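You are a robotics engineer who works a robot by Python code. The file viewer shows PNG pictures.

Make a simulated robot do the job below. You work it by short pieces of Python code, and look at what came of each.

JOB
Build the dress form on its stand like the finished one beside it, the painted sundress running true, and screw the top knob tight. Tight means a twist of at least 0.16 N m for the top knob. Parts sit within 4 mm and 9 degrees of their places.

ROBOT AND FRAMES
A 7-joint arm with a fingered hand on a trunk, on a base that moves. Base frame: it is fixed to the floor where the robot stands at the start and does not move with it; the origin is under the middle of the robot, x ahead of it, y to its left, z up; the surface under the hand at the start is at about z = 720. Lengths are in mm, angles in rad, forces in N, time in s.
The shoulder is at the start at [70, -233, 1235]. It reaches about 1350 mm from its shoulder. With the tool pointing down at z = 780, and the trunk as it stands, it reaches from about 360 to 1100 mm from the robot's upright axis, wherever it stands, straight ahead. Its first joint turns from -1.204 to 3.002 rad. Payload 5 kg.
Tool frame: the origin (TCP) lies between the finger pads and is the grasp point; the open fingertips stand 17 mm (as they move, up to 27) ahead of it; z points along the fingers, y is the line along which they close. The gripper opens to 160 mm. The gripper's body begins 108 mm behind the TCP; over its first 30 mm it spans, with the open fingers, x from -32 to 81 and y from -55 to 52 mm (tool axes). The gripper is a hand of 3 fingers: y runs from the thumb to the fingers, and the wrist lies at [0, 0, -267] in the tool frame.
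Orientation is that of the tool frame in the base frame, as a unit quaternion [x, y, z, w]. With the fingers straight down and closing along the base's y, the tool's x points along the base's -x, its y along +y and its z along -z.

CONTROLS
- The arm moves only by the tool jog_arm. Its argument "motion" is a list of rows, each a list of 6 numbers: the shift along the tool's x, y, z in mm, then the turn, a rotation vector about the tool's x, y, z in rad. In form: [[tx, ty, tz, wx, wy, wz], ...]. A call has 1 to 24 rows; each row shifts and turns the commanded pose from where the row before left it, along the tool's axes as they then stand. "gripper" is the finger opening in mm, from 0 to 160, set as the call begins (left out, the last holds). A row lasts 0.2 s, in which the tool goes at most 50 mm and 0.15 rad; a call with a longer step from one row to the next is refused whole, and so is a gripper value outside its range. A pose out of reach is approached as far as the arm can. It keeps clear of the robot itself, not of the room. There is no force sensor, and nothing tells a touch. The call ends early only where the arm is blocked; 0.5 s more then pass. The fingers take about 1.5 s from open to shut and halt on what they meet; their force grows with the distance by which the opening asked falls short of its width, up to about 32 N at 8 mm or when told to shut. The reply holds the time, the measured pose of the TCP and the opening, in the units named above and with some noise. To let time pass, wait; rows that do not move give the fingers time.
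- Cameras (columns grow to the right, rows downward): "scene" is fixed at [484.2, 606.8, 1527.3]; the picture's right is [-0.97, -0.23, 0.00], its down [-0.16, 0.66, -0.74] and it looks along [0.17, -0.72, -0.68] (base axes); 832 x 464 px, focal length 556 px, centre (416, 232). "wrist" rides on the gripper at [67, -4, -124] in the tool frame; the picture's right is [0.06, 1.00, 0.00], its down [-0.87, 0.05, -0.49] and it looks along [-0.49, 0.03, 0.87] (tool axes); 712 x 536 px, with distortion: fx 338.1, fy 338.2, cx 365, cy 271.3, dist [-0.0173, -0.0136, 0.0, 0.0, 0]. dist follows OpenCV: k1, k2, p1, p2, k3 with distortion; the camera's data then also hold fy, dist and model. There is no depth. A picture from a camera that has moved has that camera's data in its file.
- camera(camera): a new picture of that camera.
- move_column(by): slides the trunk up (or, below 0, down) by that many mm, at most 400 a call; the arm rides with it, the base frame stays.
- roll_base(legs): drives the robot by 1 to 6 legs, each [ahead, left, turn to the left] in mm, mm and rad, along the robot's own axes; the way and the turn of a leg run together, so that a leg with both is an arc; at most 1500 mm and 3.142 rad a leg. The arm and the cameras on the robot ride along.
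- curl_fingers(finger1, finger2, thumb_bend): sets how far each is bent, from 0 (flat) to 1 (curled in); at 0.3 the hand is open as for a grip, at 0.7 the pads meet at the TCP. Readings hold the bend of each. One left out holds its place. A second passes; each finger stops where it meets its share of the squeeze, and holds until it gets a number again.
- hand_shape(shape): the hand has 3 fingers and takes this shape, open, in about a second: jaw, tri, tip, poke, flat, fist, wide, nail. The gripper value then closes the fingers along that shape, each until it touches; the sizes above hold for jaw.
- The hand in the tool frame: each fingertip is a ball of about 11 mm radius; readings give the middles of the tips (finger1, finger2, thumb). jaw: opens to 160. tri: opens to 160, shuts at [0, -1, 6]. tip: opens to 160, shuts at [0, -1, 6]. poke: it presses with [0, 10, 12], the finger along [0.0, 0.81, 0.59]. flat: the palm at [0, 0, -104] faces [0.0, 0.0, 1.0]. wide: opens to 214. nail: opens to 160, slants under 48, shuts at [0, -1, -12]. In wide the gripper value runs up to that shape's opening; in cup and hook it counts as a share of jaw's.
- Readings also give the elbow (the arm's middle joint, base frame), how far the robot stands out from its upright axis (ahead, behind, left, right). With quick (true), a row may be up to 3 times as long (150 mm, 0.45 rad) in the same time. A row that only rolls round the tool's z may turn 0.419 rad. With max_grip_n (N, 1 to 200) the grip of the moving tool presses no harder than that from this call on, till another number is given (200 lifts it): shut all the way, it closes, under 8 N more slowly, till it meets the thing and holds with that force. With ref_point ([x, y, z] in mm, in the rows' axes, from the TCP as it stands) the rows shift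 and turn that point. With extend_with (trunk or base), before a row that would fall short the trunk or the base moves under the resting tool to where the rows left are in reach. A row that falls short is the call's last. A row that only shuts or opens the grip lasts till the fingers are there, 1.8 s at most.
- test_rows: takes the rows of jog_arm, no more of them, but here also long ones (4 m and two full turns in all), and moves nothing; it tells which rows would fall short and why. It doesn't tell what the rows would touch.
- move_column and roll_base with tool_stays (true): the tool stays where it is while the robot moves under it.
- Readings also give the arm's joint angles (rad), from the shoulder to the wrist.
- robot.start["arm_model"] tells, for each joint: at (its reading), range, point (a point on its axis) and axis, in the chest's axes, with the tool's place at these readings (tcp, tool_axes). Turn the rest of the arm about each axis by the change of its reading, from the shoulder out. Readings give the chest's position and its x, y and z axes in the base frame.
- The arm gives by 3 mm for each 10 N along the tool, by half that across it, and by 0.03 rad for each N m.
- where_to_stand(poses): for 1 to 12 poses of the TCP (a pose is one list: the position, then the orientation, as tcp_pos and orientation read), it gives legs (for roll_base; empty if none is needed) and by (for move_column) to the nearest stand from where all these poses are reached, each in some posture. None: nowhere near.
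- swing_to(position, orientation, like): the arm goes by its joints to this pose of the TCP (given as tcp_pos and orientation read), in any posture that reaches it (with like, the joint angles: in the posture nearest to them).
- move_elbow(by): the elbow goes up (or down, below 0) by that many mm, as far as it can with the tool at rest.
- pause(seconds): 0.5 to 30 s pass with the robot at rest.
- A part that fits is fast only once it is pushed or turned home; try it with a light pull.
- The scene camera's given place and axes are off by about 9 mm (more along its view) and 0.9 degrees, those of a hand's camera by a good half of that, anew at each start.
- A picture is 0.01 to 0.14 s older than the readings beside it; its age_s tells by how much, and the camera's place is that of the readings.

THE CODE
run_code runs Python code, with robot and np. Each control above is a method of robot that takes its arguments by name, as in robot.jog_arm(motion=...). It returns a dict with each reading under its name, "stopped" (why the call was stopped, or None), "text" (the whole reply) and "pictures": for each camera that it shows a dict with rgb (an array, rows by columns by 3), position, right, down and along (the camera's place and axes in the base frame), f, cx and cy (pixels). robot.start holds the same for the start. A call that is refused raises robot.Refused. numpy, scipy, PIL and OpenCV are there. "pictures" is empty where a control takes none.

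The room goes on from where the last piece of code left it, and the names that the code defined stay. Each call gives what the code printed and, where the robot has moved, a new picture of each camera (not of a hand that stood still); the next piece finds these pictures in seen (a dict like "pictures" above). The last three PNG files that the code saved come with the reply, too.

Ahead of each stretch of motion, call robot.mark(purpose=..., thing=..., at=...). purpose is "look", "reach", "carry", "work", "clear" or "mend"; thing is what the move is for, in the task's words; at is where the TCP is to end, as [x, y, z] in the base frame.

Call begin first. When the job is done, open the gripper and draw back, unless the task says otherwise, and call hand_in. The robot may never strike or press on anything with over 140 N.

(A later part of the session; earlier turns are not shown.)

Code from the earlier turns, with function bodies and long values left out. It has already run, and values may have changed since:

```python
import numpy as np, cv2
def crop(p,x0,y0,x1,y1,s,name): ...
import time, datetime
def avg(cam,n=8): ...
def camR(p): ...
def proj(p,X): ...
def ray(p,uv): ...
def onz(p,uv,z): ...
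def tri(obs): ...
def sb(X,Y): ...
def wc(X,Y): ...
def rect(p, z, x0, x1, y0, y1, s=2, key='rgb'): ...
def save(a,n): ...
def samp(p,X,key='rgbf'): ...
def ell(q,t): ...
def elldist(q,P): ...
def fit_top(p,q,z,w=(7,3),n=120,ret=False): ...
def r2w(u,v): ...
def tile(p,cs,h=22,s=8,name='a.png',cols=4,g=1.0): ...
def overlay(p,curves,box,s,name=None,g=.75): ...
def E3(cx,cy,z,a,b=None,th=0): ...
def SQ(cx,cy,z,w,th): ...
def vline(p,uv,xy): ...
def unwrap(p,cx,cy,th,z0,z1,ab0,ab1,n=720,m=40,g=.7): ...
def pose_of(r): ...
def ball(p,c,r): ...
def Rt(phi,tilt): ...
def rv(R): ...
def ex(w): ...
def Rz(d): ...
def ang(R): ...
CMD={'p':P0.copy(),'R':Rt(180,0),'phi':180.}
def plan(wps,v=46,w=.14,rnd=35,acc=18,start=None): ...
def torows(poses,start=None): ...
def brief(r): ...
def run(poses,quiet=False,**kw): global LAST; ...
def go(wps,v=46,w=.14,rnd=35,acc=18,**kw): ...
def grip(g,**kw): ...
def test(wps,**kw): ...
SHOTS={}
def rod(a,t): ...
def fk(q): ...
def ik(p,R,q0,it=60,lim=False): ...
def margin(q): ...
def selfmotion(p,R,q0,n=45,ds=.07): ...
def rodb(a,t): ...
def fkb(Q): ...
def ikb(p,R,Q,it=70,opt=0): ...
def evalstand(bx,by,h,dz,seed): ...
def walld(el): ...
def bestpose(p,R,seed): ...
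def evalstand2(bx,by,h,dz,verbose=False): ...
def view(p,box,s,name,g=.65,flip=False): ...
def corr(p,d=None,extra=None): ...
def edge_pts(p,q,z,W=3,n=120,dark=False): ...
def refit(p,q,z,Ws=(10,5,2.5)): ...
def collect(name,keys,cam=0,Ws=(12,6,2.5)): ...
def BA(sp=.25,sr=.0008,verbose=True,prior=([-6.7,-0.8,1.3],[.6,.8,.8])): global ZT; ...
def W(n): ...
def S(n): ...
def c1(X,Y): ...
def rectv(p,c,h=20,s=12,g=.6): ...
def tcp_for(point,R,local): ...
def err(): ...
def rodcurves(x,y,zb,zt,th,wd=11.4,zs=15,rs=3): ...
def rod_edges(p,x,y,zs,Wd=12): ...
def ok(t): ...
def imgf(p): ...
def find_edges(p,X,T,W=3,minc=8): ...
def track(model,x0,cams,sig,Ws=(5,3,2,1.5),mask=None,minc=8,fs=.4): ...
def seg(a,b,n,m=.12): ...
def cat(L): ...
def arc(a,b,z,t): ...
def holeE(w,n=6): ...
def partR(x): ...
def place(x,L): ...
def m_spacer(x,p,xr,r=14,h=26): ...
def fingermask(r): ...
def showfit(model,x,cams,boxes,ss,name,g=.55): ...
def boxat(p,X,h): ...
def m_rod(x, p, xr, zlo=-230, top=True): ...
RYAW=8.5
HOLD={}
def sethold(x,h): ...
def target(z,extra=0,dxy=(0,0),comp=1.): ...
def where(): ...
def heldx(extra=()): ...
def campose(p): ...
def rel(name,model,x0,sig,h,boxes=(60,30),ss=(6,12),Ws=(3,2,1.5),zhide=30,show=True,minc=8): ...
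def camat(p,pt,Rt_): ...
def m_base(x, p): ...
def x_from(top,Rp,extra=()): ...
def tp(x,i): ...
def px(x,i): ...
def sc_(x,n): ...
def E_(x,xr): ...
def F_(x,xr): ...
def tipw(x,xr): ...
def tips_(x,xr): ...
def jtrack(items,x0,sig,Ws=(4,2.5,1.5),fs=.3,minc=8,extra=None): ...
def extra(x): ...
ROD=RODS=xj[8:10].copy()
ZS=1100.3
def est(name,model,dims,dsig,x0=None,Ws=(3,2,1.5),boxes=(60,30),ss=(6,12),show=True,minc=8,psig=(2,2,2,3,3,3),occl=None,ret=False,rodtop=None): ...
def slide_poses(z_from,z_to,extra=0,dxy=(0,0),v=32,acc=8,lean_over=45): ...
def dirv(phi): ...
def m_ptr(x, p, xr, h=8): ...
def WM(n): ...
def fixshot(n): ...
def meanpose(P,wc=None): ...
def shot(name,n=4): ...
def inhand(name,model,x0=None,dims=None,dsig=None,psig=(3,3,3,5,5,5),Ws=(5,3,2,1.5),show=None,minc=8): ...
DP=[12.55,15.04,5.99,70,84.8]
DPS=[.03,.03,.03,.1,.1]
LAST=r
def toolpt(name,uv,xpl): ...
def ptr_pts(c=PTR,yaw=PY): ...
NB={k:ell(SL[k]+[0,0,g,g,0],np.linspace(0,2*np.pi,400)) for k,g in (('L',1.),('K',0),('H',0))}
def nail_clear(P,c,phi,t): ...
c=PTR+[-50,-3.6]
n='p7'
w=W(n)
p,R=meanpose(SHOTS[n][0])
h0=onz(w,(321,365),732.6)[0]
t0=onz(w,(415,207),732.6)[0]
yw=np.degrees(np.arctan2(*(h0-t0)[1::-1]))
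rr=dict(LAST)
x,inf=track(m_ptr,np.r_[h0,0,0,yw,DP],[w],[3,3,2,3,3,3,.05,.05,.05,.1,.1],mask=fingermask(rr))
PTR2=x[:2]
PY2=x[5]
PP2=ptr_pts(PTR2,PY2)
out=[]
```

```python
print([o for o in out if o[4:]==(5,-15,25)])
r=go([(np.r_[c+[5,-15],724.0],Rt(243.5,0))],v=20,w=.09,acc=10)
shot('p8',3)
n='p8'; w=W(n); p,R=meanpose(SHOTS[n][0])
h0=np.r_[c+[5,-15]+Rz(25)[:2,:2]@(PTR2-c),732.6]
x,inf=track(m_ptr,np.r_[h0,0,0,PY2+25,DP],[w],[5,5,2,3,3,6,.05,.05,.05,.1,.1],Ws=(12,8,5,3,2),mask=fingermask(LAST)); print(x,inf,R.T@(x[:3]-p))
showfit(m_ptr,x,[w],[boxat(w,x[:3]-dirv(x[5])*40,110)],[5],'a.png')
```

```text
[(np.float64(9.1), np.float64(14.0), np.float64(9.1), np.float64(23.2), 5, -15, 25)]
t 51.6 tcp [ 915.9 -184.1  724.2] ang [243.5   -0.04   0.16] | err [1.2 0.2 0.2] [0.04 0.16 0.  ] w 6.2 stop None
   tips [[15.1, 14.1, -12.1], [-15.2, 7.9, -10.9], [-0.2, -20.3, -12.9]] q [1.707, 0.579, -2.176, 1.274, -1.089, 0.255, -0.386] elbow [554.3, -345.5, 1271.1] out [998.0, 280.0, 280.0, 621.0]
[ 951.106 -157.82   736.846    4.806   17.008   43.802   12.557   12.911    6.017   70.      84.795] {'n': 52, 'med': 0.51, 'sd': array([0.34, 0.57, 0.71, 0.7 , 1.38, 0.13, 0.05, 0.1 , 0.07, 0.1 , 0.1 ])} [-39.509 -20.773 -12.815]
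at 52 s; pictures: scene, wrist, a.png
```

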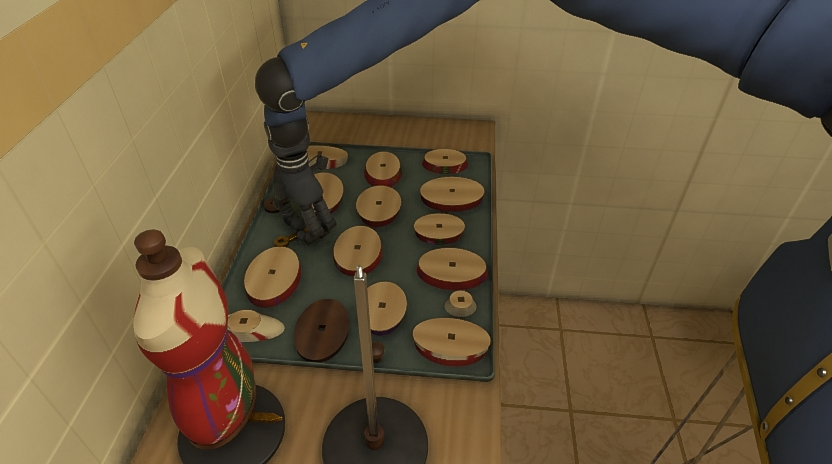

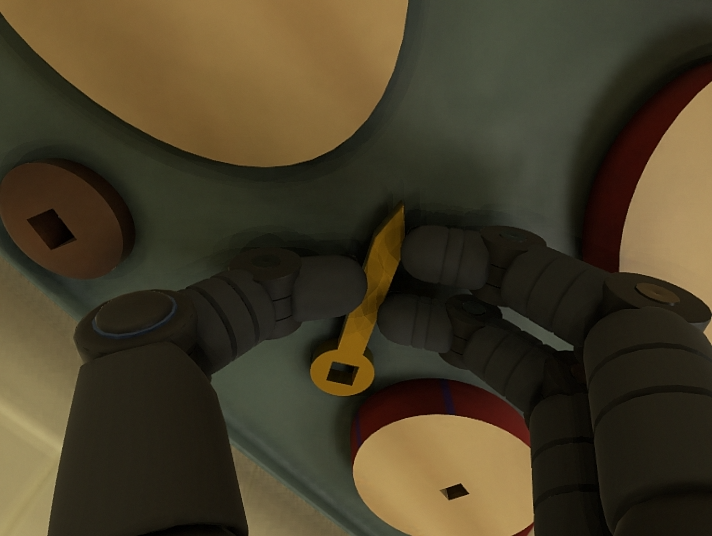

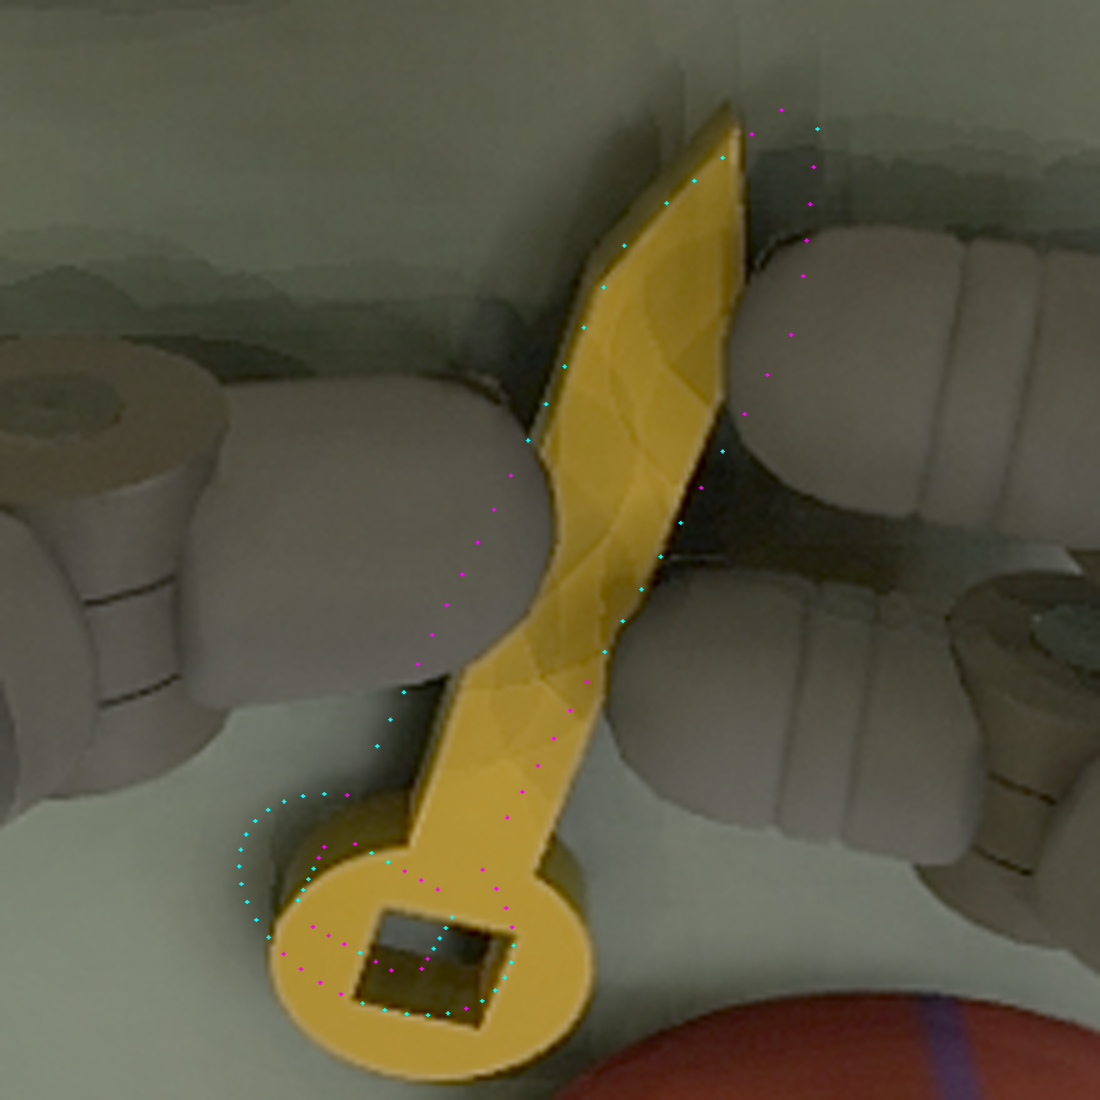

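```python
h0=onz(w,(342,373),732.6)[0]; t0=onz(w,(404,210),732.6)[0]; yw=np.degrees(np.arctan2(*(h0-t0)[1::-1]))
x,inf=track(m_ptr,np.r_[h0,0,0,yw,DP],[w],[3,3,1,1,1,3,.05,.05,.05,.1,.1],mask=fingermask(LAST)); print(x,inf,R.T@(x[:3]-p))
PTR3=x[:2];PY3=x[5]; cc=PTR3-dirv(PY3)[:2]*48+dirv(PY3+90)[:2]*.7
print({k:round(nail_clear(NB[k],cc,180+PY3,23),1) for k in NB})
assert inf['med']<.2
Rg=Rt(180+PY3,0)
r=run([(CMD['p'],CMD['R'],CMD['phi'])]*2+plan([(np.r_[cc,724],Rg),(np.r_[cc,721.3],Rg)],v=12,w=.07,acc=8,rnd=3),gripper=23)
time.sleep(.3); shot('p9a',2)
r=grip(0,max_grip_n=5); time.sleep(1.0); shot('p9',3)
print(robot.test_rows(motion=[[0,0,0,0,0,0]])['text'],CMD['p'])
HOLD.clear(); HOLD.update(h=8,ab=(50,16),cx=-35,yaw=RYAW)
inhand('p9',m_ptr,x,dsig=DPS,show=110)
```

```text
[ 951.89  -144.786  731.952    0.09    -0.04    50.278   12.578   15.015    5.893   70.009   84.792] {'n': 82, 'med': 0.07, 'sd': array([0.19, 0.35, 0.4 , 0.37, 0.37, 0.1 , 0.06, 0.05, 0.06, 0.1 , 0.1 ])} [-51.521 -15.676  -7.895]
{'L': np.float64(19.2), 'K': np.float64(26.1), 'H': np.float64(19.9), 'cap': np.float64(32.6)}
t 54.2 tcp [ 921.9 -180.4  723.4] ang [230.31   0.15   0.06] | err [1.2 0.9 2.1] [ 0.15 -0.06  0.03] w 22.8 stop None
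   tips [[14.1, 22.1, -12.4], [-15.0, 21.6, -12.3], [-0.2, -22.4, -12.1]] q [1.677, 0.579, -2.126, 1.248, -1.119, 0.232, -0.182] elbow [554.8, -343.7, 1258.2] out [998.0, 280.0, 280.0, 619.0]
t 54.9 tcp [ 921.6 -180.9  722.8] ang [230.31   0.15   0.06] | err [0.9 0.4 1.5] [ 0.15 -0.06  0.03] w 11.7 stop None
   tips [[14.3, 14.9, -12.6], [-14.7, 14.8, -11.5], [-0.3, -16.8, -12.3]] q [1.677, 0.579, -2.126, 1.248, -1.119, 0.232, -0.182] elbow [554.9, -343.7, 1258.3] out [995.0, 280.0, 280.0, 619.0]
every row is in reach
fingertips at the last pose, as now bent (base frame): [[900.0, -183.0, 733.0], [919.0, -160.0, 733.0], [934.0, -192.0, 734.0]] [ 920.677 -181.258  721.3  ]
   in hand [-46.59  -1.11  -2.46] world tilt/yaw [-0.2  0.3 50.2]  n 86 med 0.08
at 55 s; pictures: scene, wrist, a.png
```

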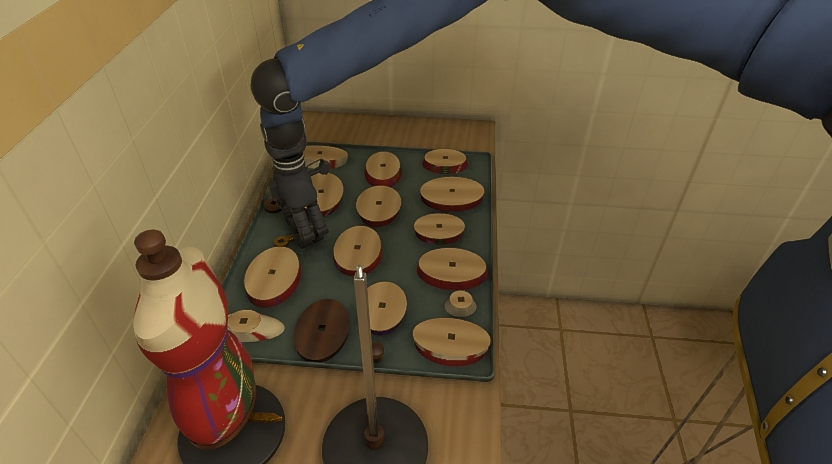

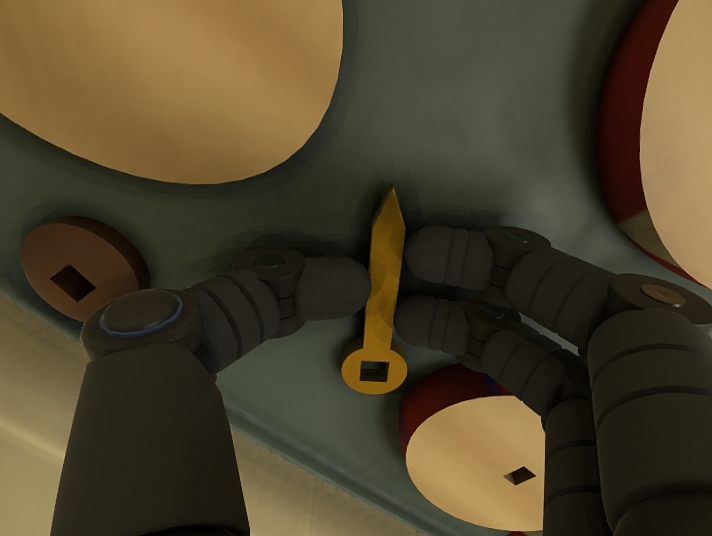

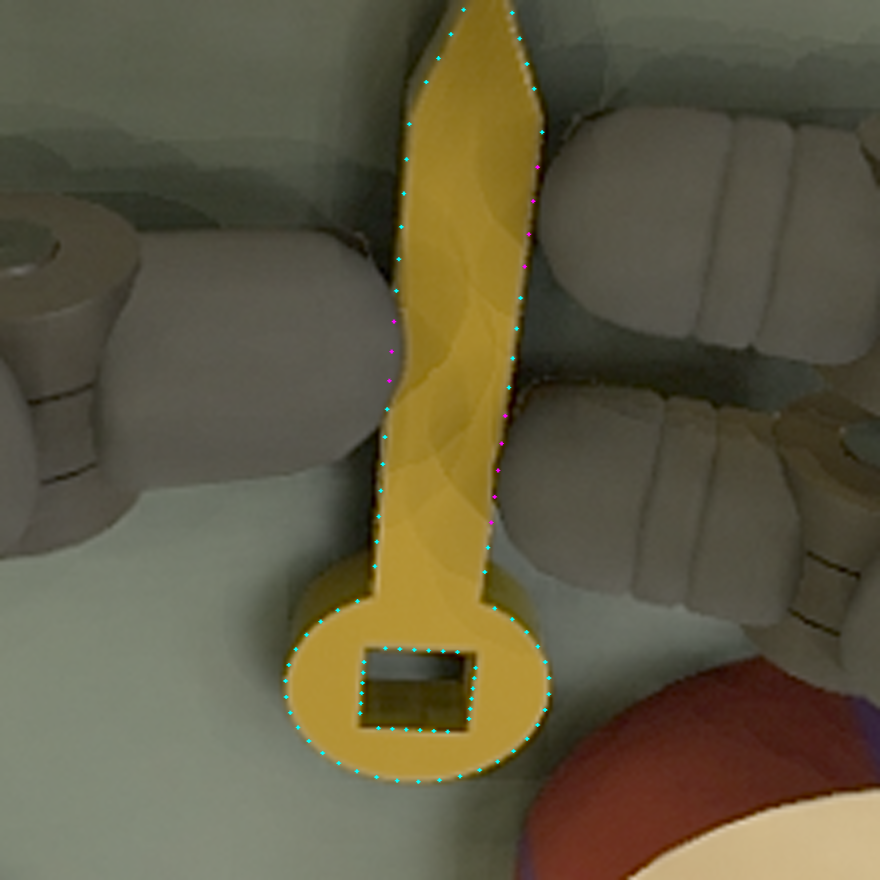

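```python
Rp=Rt(188.5,0)
robot.mark(purpose='carry',thing='pointer',at=tcp_for([*ROD,768],Rp,HOLD['loc']).tolist())
r=run([(CMD['p']+[0,0,d],CMD['R'],CMD['phi']) for d in (4,12,20,28)]); shot('p10',3)
inhand('p10',m_ptr,dims=DP,dsig=DPS,show=120);
```

```text
t 56.2 tcp [ 922.2 -180.3  747.8] ang [230.41   0.1   -0.05] | err [ 1.5  1.  -1.5] [ 0.05 -0.1   0.14] w 0.1 stop None
   tips [[15.5, 8.0, -10.9], [-15.0, 6.9, -12.2], [-0.6, -10.1, -13.3]] q [1.707, 0.588, -2.117, 1.265, -1.148, 0.239, -0.183] elbow [555.8, -347.7, 1272.2] out [991.0, 280.0, 280.0, 623.0]
   in hand [-44.12  -3.3   -0.64] world tilt/yaw [-8.2 -0.4 50.8] moved [ 2.47 -2.2   1.82] [ 5.6  5.7 -0.6] n 16 med 0.13
at 56 s; pictures: scene, wrist, a.png
```

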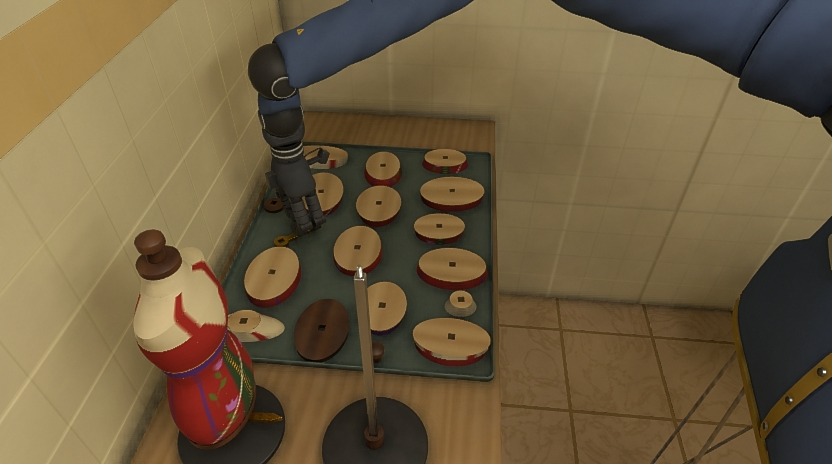

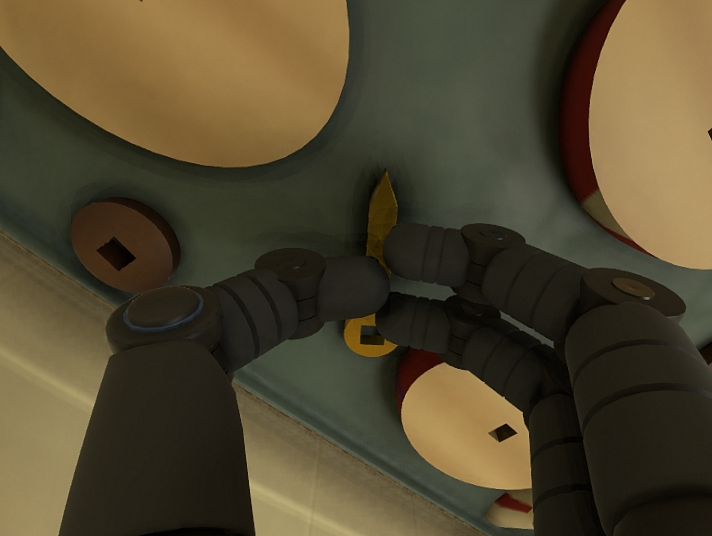

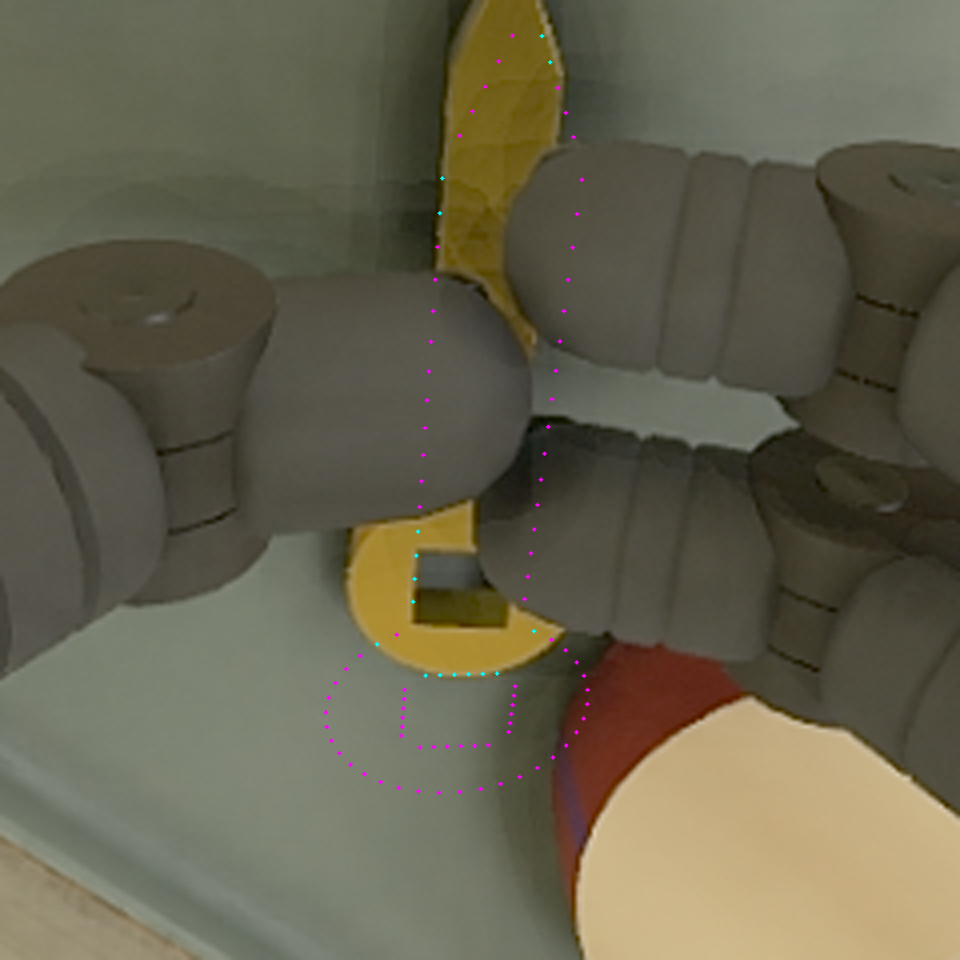

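```python
n='p10'; w=W(n)
x,inf=track(m_ptr,np.r_[PTR3,732.2,0,0,PY3,DP],[w],[3,3,1,.1,.1,3,.05,.05,.05,.1,.1],mask=fingermask(LAST)); print(x,inf)
PTR4=x[:2];PY4=x[5]; cc=PTR4-dirv(PY4)[:2]*39.5+dirv(PY4+90)[:2]*.7
print({k:round(nail_clear(NB[k],cc,180+PY4,23),1) for k in NB})
robot.mark(purpose='mend',thing='pointer',at=[*cc,721.3])
Rg=Rt(180+PY4,0)
r=go([(np.r_[cc,738],Rg),(np.r_[cc,721.0],Rg)],v=8,acc=4,rnd=5,gripper=23)
r=grip(0,max_grip_n=14)
def hold(n,**kw): return run([(CMD['p'],CMD['R'],CMD['phi'])]*n,**kw)
r=hold(4); shot('p11',3)
HOLD.clear(); HOLD.update(h=8,ab=(50,16),cx=-35,yaw=RYAW)
inhand('p11',m_ptr,x,dsig=DPS,show=110)
```

```text
[ 952.39  -145.205  733.356    0.005    0.003   50.632   12.576   15.014    6.069   70.019   84.789] {'n': 51, 'med': 0.13, 'sd': array([0.21, 0.27, 0.4 , 0.1 , 0.1 , 0.08, 0.07, 0.06, 0.08, 0.11, 0.1 ])}
{'L': np.float64(11.1), 'K': np.float64(35.0), 'H': np.float64(25.9), 'cap': np.float64(31.7)}
t 57.4 tcp [ 926.6 -172.9  723.8] ang [230.41   0.     0.  ] | err [-0.2  2.4  2.8] [ 0.    0.   -0.22] w 21.6 stop None
   tips [[15.4, 21.8, -10.2], [-14.6, 21.8, -11.8], [-0.1, -23.2, -12.5]] q [1.67, 0.565, -2.115, 1.227, -1.129, 0.234, -0.19] elbow [560.7, -338.7, 1253.4] out [1004.0, 280.0, 280.0, 612.0]
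t 58.1 tcp [ 926.7 -172.9  723.6] ang [230.41   0.1   -0.05] | err [-0.1  2.4  2.6] [ 0.05 -0.1  -0.22] w 10.5 stop None
   tips [[15.1, 14.9, -12.2], [-15.2, 15.2, -11.7], [0.3, -16.5, -12.4]] q [1.67, 0.565, -2.115, 1.227, -1.127, 0.234, -0.19] elbow [561.6, -337.6, 1254.9] out [1001.0, 280.0, 280.0, 612.0]
t 59.1 tcp [ 926.5 -173.5  721.2] ang [230.41   0.     0.  ] | err [-0.3  1.8  0.2] [ 0.    0.   -0.22] w 7.2 stop None
   tips [[14.7, 12.6, -11.8], [-15.0, 13.1, -11.8], [0.1, -16.1, -14.7]] q [1.669, 0.565, -2.115, 1.227, -1.127, 0.232, -0.19] elbow [561.6, -337.6, 1254.9] out [1001.0, 280.0, 280.0, 612.0]
   in hand [-38.98  -0.96  -2.51] world tilt/yaw [-0.   0.2 51.1]  n 80 med 0.1
at 59 s; pictures: scene, wrist, a.png
```

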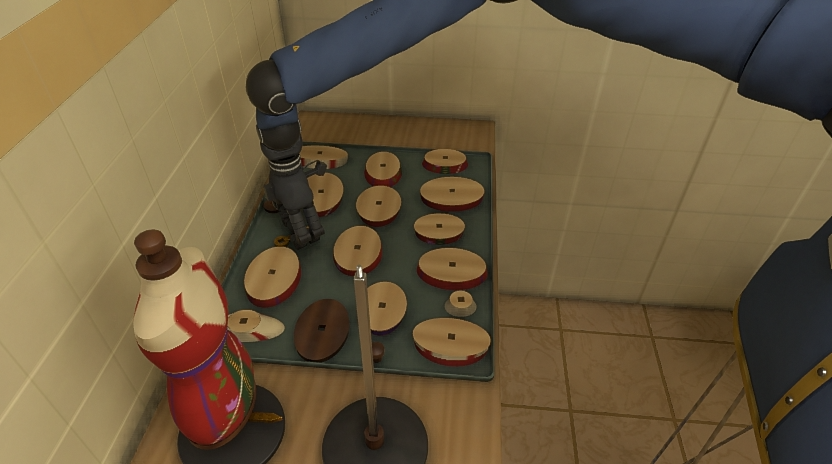

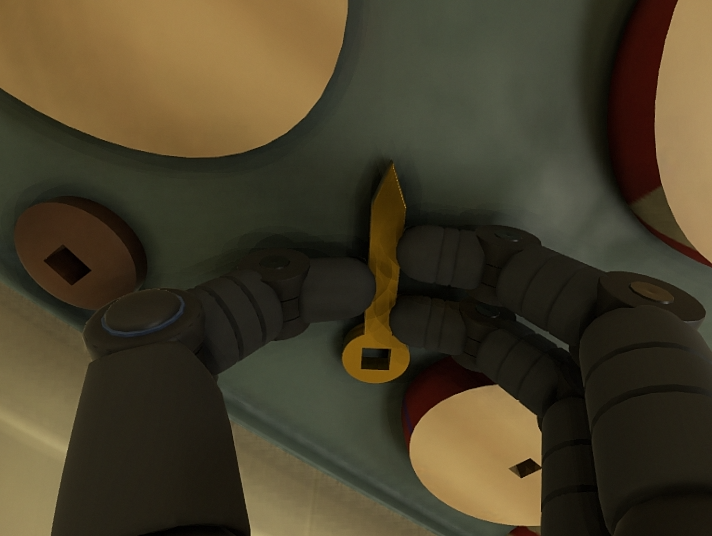

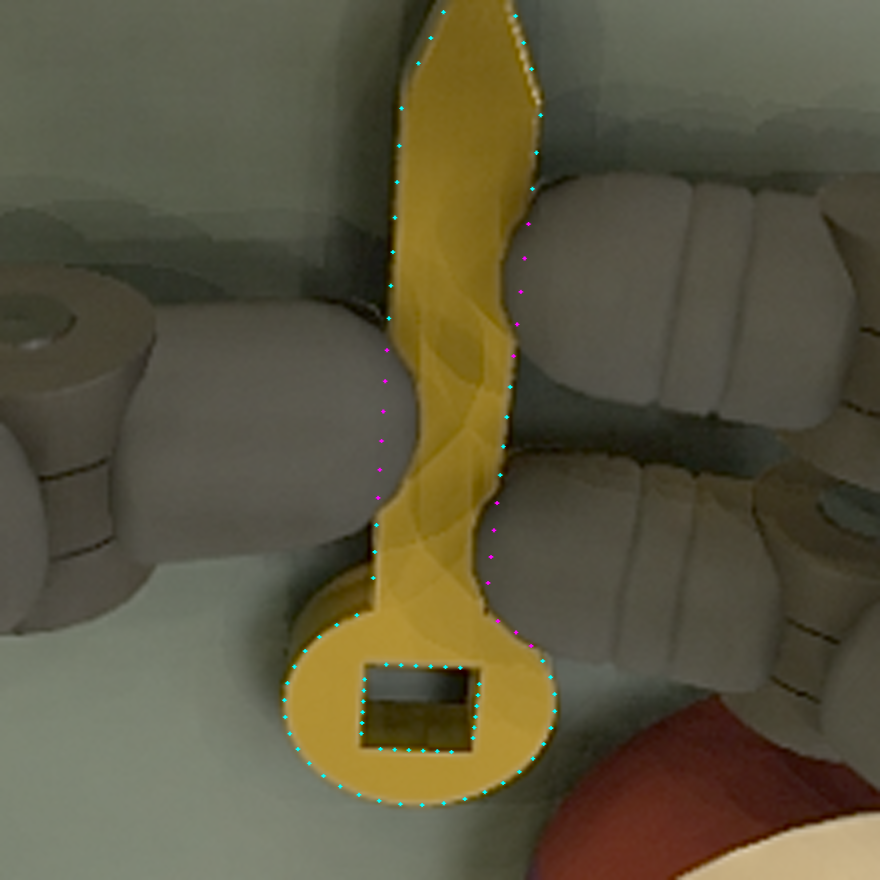

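```python
robot.mark(purpose='carry',thing='pointer',at=tcp_for([*ROD,768],Rp,HOLD['loc']).tolist())
r=run([(CMD['p']+[0,0,d],CMD['R'],CMD['phi']) for d in (3,9,17,25)]); shot('p12',3)
inhand('p12',m_ptr,dims=DP,dsig=DPS,show=120);
```

```text
t 60.3 tcp [ 926.  -174.8  744.8] ang [230.41   0.     0.  ] | err [-0.8  0.5 -1.2] [ 0.    0.   -0.22] w 4.6 stop None
   tips [[15.5, 11.9, -12.6], [-15.4, 12.6, -11.7], [-0.7, -14.5, -12.6]] q [1.684, 0.574, -2.107, 1.239, -1.147, 0.234, -0.19] elbow [556.4, -340.1, 1273.2] out [1000.0, 280.0, 280.0, 616.0]
   in hand [-40.21  -2.17  -4.62] world tilt/yaw [ 6.2 -6.3 49.9] moved [-1.23 -1.21 -2.11] [ 1.  -8.9  1.2] n 48 med 0.23
at 60 s; pictures: scene, wrist, a.png
```

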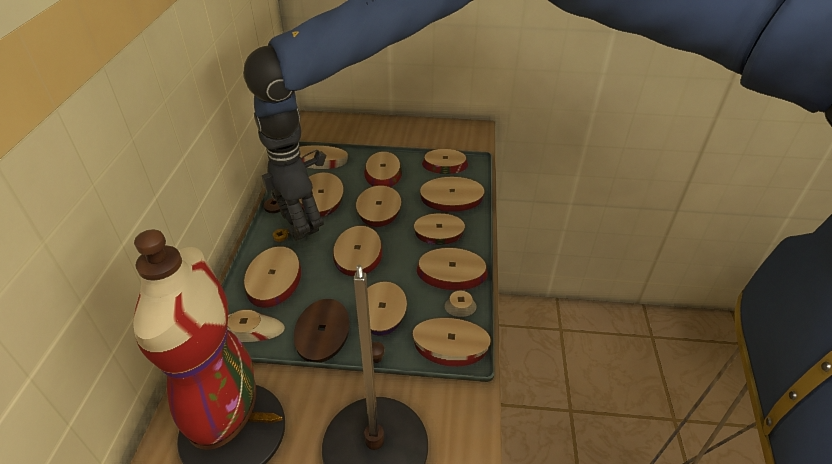

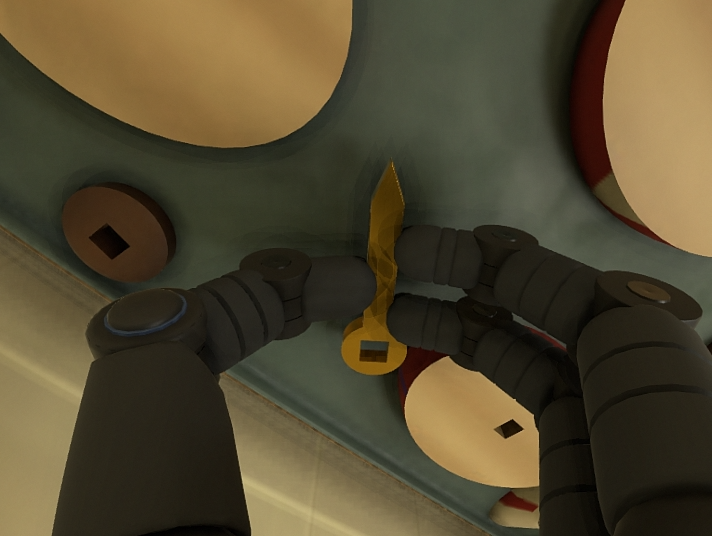

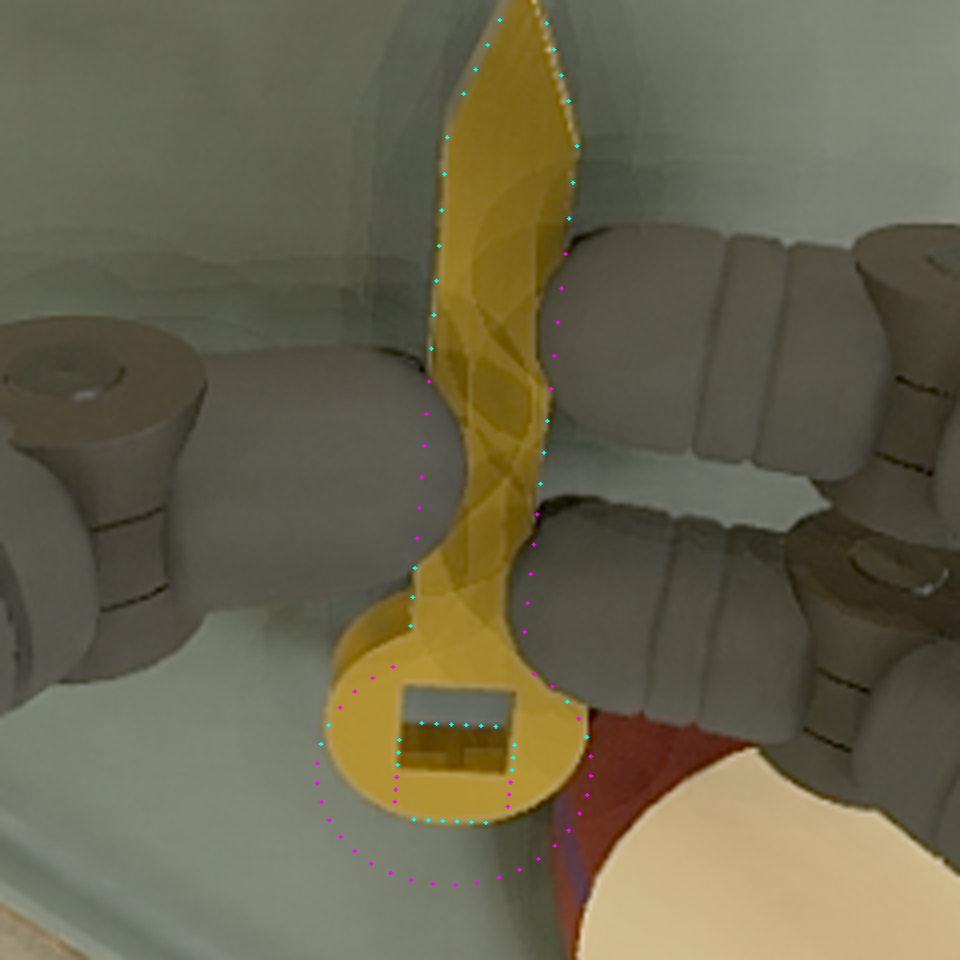

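```python
n='p12'; w=W(n); p,R=meanpose(SHOTS[n][0])
h0=onz(w,(374,351.5),p[2]+6)[0]; t0=onz(w,(392,163),p[2]+9)[0]; yw=np.degrees(np.arctan2(*(h0-t0)[1::-1])); print(np.linalg.norm(h0-t0))
HOLD.pop('loc'); x=inhand('p12',m_ptr,np.r_[h0,0,0,yw,DP],dsig=DPS,Ws=(4,3,2,1.5))
r=hold(7); shot('p13',3)
x=inhand('p13',m_ptr,dims=DP,dsig=DPS,show=120); print(np.degrees(rv(HOLD['R']@Rt(180,0))))
```

```text
84.17167637924199
   in hand [-38.79  -1.66   2.25] world tilt/yaw [-0.2  0.7 50.5]  n 77 med 0.1
t 61.8 tcp [ 926.1 -174.9  744.9] ang [230.41   0.     0.  ] | err [-0.7  0.4 -1.1] [ 0.    0.   -0.22] w 4.6 stop None
   tips [[15.5, 11.9, -12.6], [-15.4, 12.6, -11.7], [-0.7, -14.5, -12.6]] q [1.684, 0.572, -2.107, 1.239, -1.147, 0.234, -0.19] elbow [556.4, -340.1, 1273.2] out [1000.0, 280.0, 280.0, 616.0]
   in hand [-38.81  -1.66   2.28] world tilt/yaw [-0.2  0.7 50.5] moved [-0.02  0.    0.03] [ 0. -0.  0.] n 77 med 0.1
[-0.311  0.689  0.015]
at 62 s; pictures: scene, wrist, a.png
```

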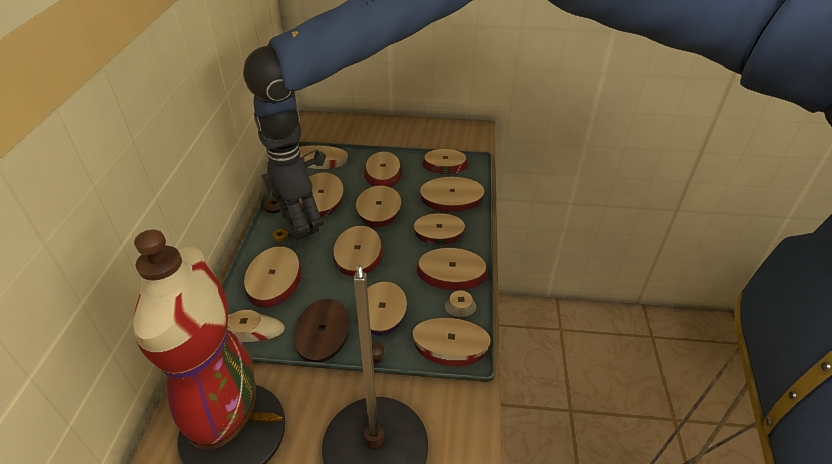

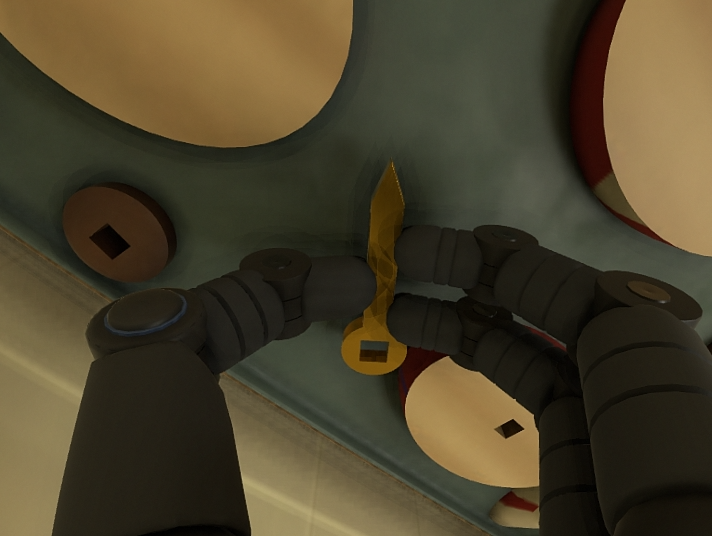

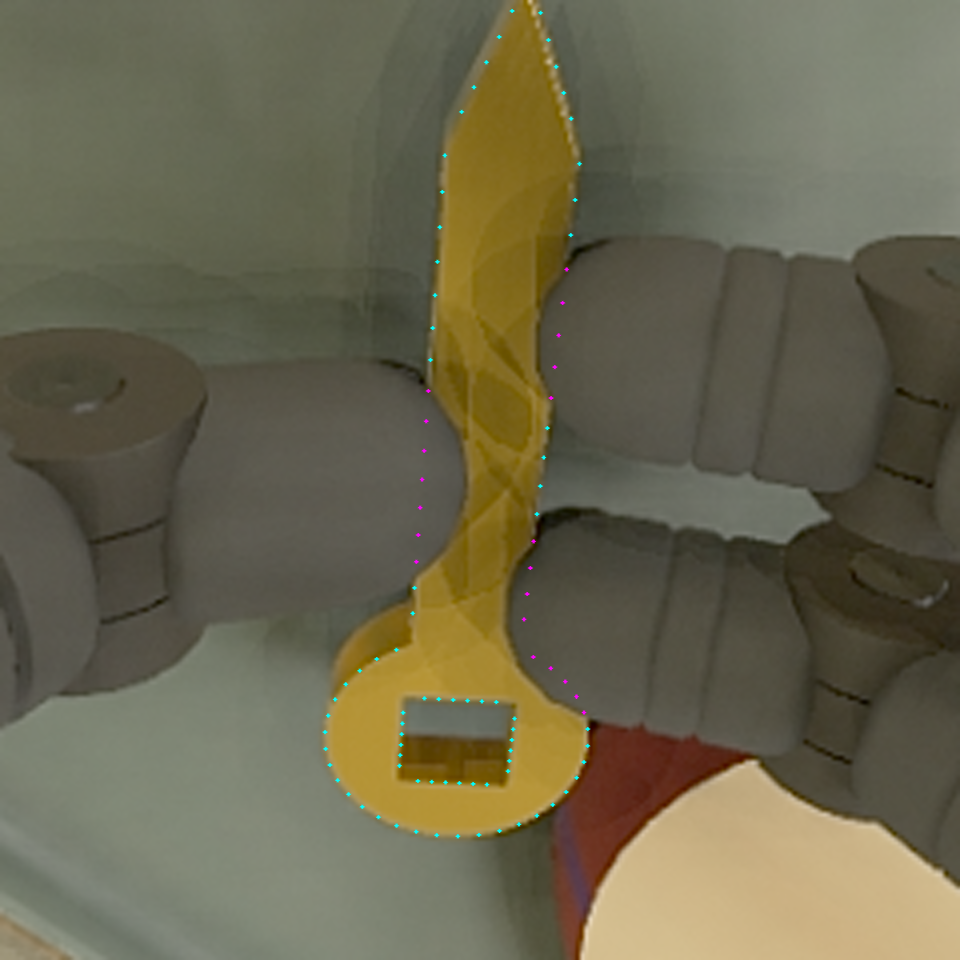

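```python
def target(z,dxy=(0,0),extra=0):
    Rw=Rz(HOLD['yaw'])@HOLD['R'].T@ex([0,-np.radians(extra),0])
    return np.r_[ROD+dxy,z]-Rw@HOLD['loc'],Rw
hv,Rh=target(1124); print(hv,ang(Rh))
wps=[(CMD['p']+[0,0,70],CMD['R']),(hv+[45,-110,12],Rt(195,0)),(hv,Rh)]
t=test(wps,rnd=[50,70],v=40,acc=9)
if ok(t):
    r=go(wps,rnd=[50,70],v=40,acc=9); shot('q1',4)
    inhand('q1',m_ptr,dims=DP,dsig=DPS)
    e=est('q1',m_ptr,DP,DPS,boxes=(120,50),ss=(4,9))
```

```text
[ 598.024  229.477 1125.804] (np.float64(188.51335399119625), np.float64(0.6887621862828432), np.float64(-0.3109597829570871))
21 every row is in reach
fingertips at the last pose, as now bent (base frame): [[581.0, 239.0, 1138.0], [611.0, 244.0, 1138.0], [600.0, 215.0, 1139.0]]
t 66.4 tcp [ 598.8  230.5 1127.7] ang [188.49   0.54  -0.5 ] | err [0.8 1.  1.9] [-0.21  0.12 -0.03] w 3.0 stop None
   tips [[14.4, 11.5, -12.0], [-15.4, 12.6, -11.7], [-0.7, -14.5, -12.6]] q [2.269, 0.281, -1.84, 2.011, -1.227, 0.564, 1.588] elbow [498.2, -184.6, 1581.8] out [654.0, 280.0, 280.0, 438.0]
   in hand [-40.68  -1.26   4.14] world tilt/yaw [-0.5 -0.7  8.3] moved [-1.87  0.39  1.87] [ 0.5 -0.8  0.2] n 74 med 0.13
   seen: under-rod [1.85 1.16] z 1124.0 tilt [-0.55 -0.35] yaw 8.4 dims [12.57 15.04  5.98 69.99 84.79] sd [0.19 0.32 0.34 0.43 0.2  0.12] [(74, 0.14), (47, 0.11), (0, 0), (30, 0.1)]
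   true-cmd [0.93 0.7  0.97] in hand moved [ 0.9  -0.07 -0.92] [ 0.1  0.4 -0.2]
at 66 s; pictures: scene, wrist, a.png
```

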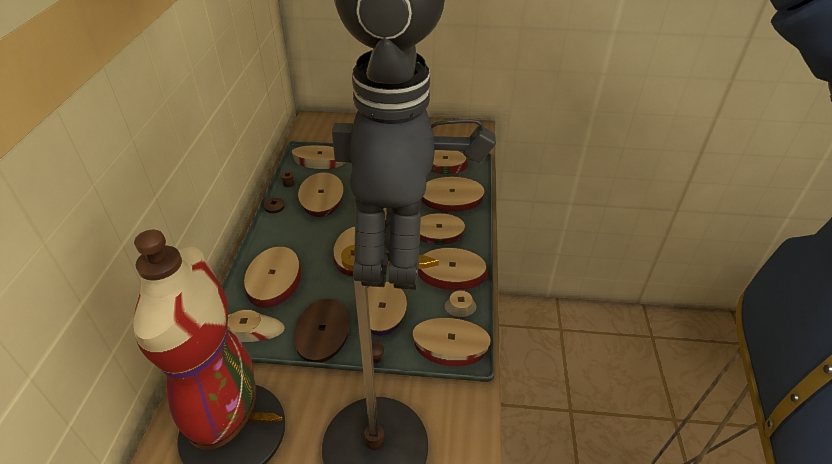

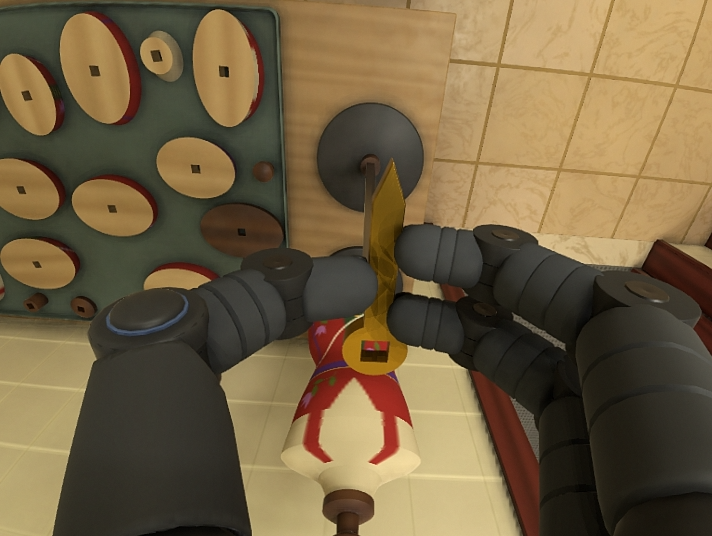

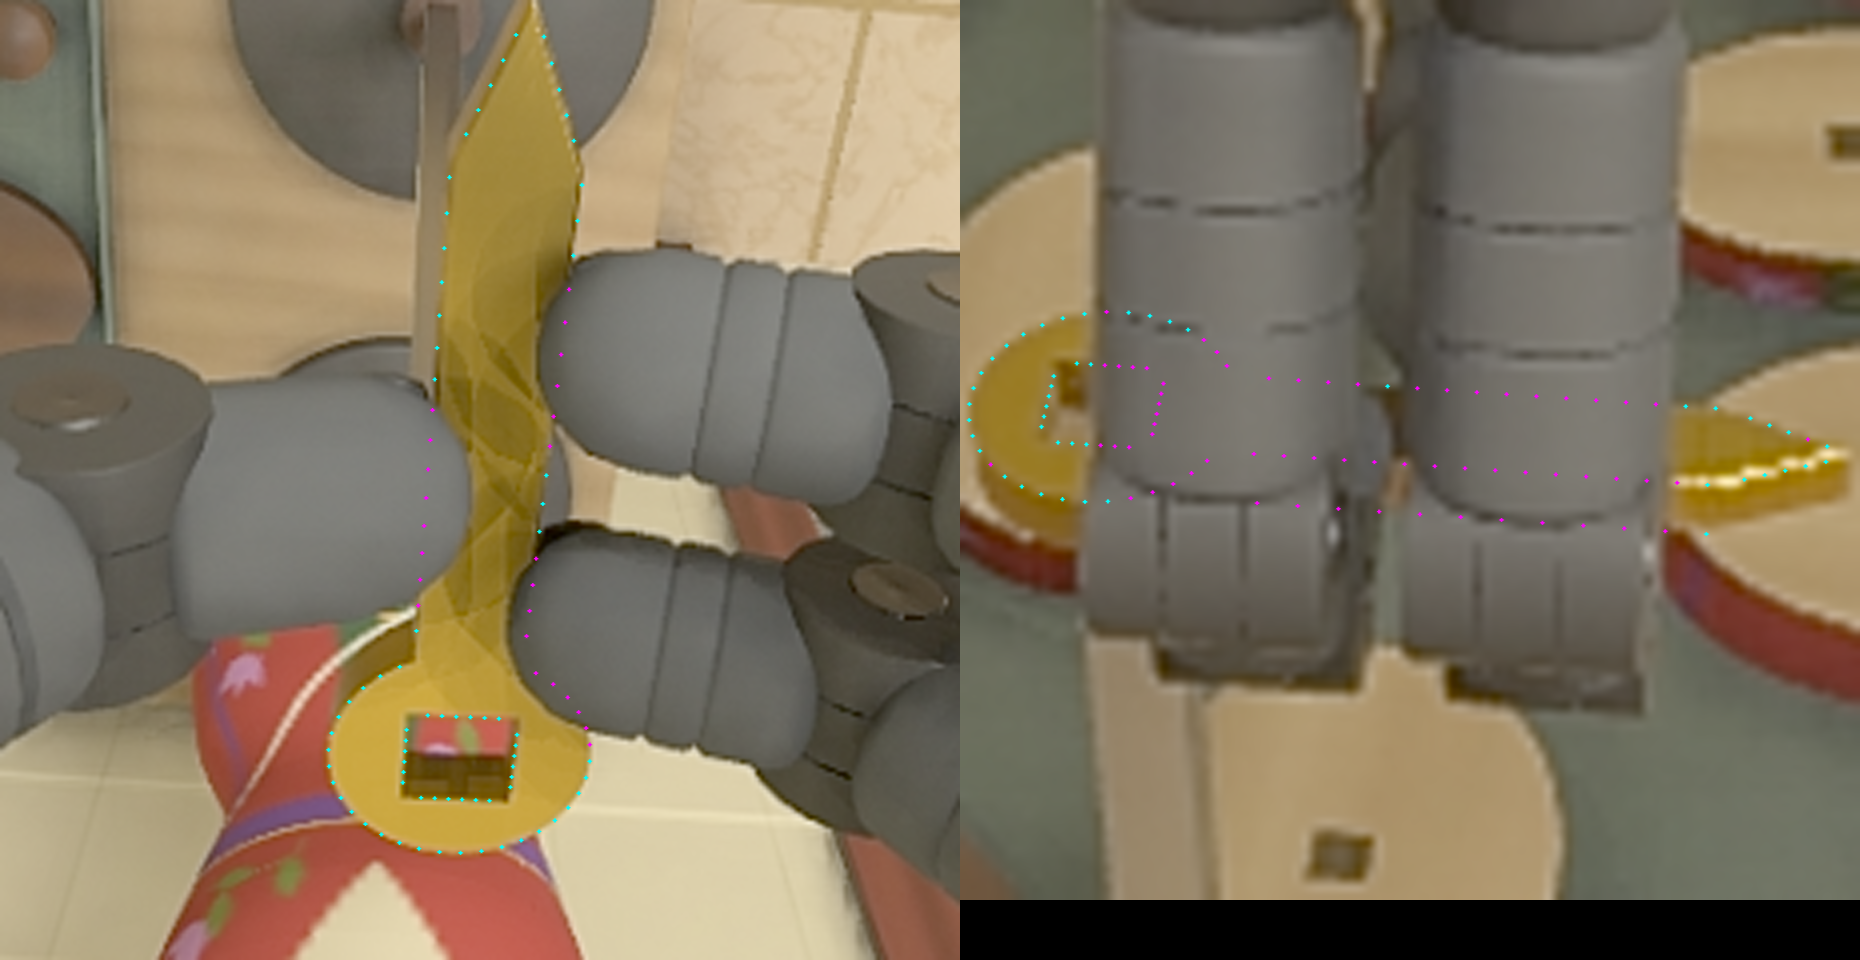

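```python
def adopt(e): HOLD.update(loc=e['R'].T@(e['b']-e['p']),R=e['R'].T@e['Rp'])
adopt(e)
d=np.r_[ROD-e['b'][:2],0]; p1=CMD['p']+d
r=run([(p1-[0,0,z],CMD['R'],CMD['phi']) for z in (2,8,15,19.5)]); shot('q2',4)
e=est('q2',m_ptr,DP,DPS,boxes=(120,50),ss=(4,9))
w=camat(SHOTS['q2'][0],e['p'],e['R'])
overlay(w,[E3(*ROD,ZS+14.8,2.3),SQ(*ROD,ZS,9.3,RYAW),SQ(*e['x'][:3],12.55,e['x'][5])],(335,315,415,395),11,'b.png',g=.6);
```

```text
t 67.5 tcp [ 596.6  229.  1106.9] ang [188.6    0.43  -0.38] | err [0.4 0.7 0.6] [-0.1   0.24  0.09] w 3.0 stop None
   tips [[14.4, 11.5, -12.0], [-15.4, 12.6, -11.7], [-0.7, -14.5, -12.6]] q [2.243, 0.284, -1.845, 2.032, -1.218, 0.531, 1.604] elbow [505.1, -185.7, 1568.3] out [652.0, 280.0, 280.0, 441.0]
   seen: under-rod [-0.64 -0.83] z 1104.5 tilt [-0.64 -0.3 ] yaw 8.5 dims [12.56 15.03  5.98 69.98 84.79] sd [0.19 0.31 0.33 0.44 0.2  0.11] [(76, 0.13), (51, 0.14), (0, 0), (30, 0.09)]
   true-cmd [ 0.66 -0.03  0.69] in hand moved [ 0.37 -0.02 -0.39] [ 0.1 -0.  -0.1]
at 68 s; pictures: scene, wrist, a.png, b.png
```

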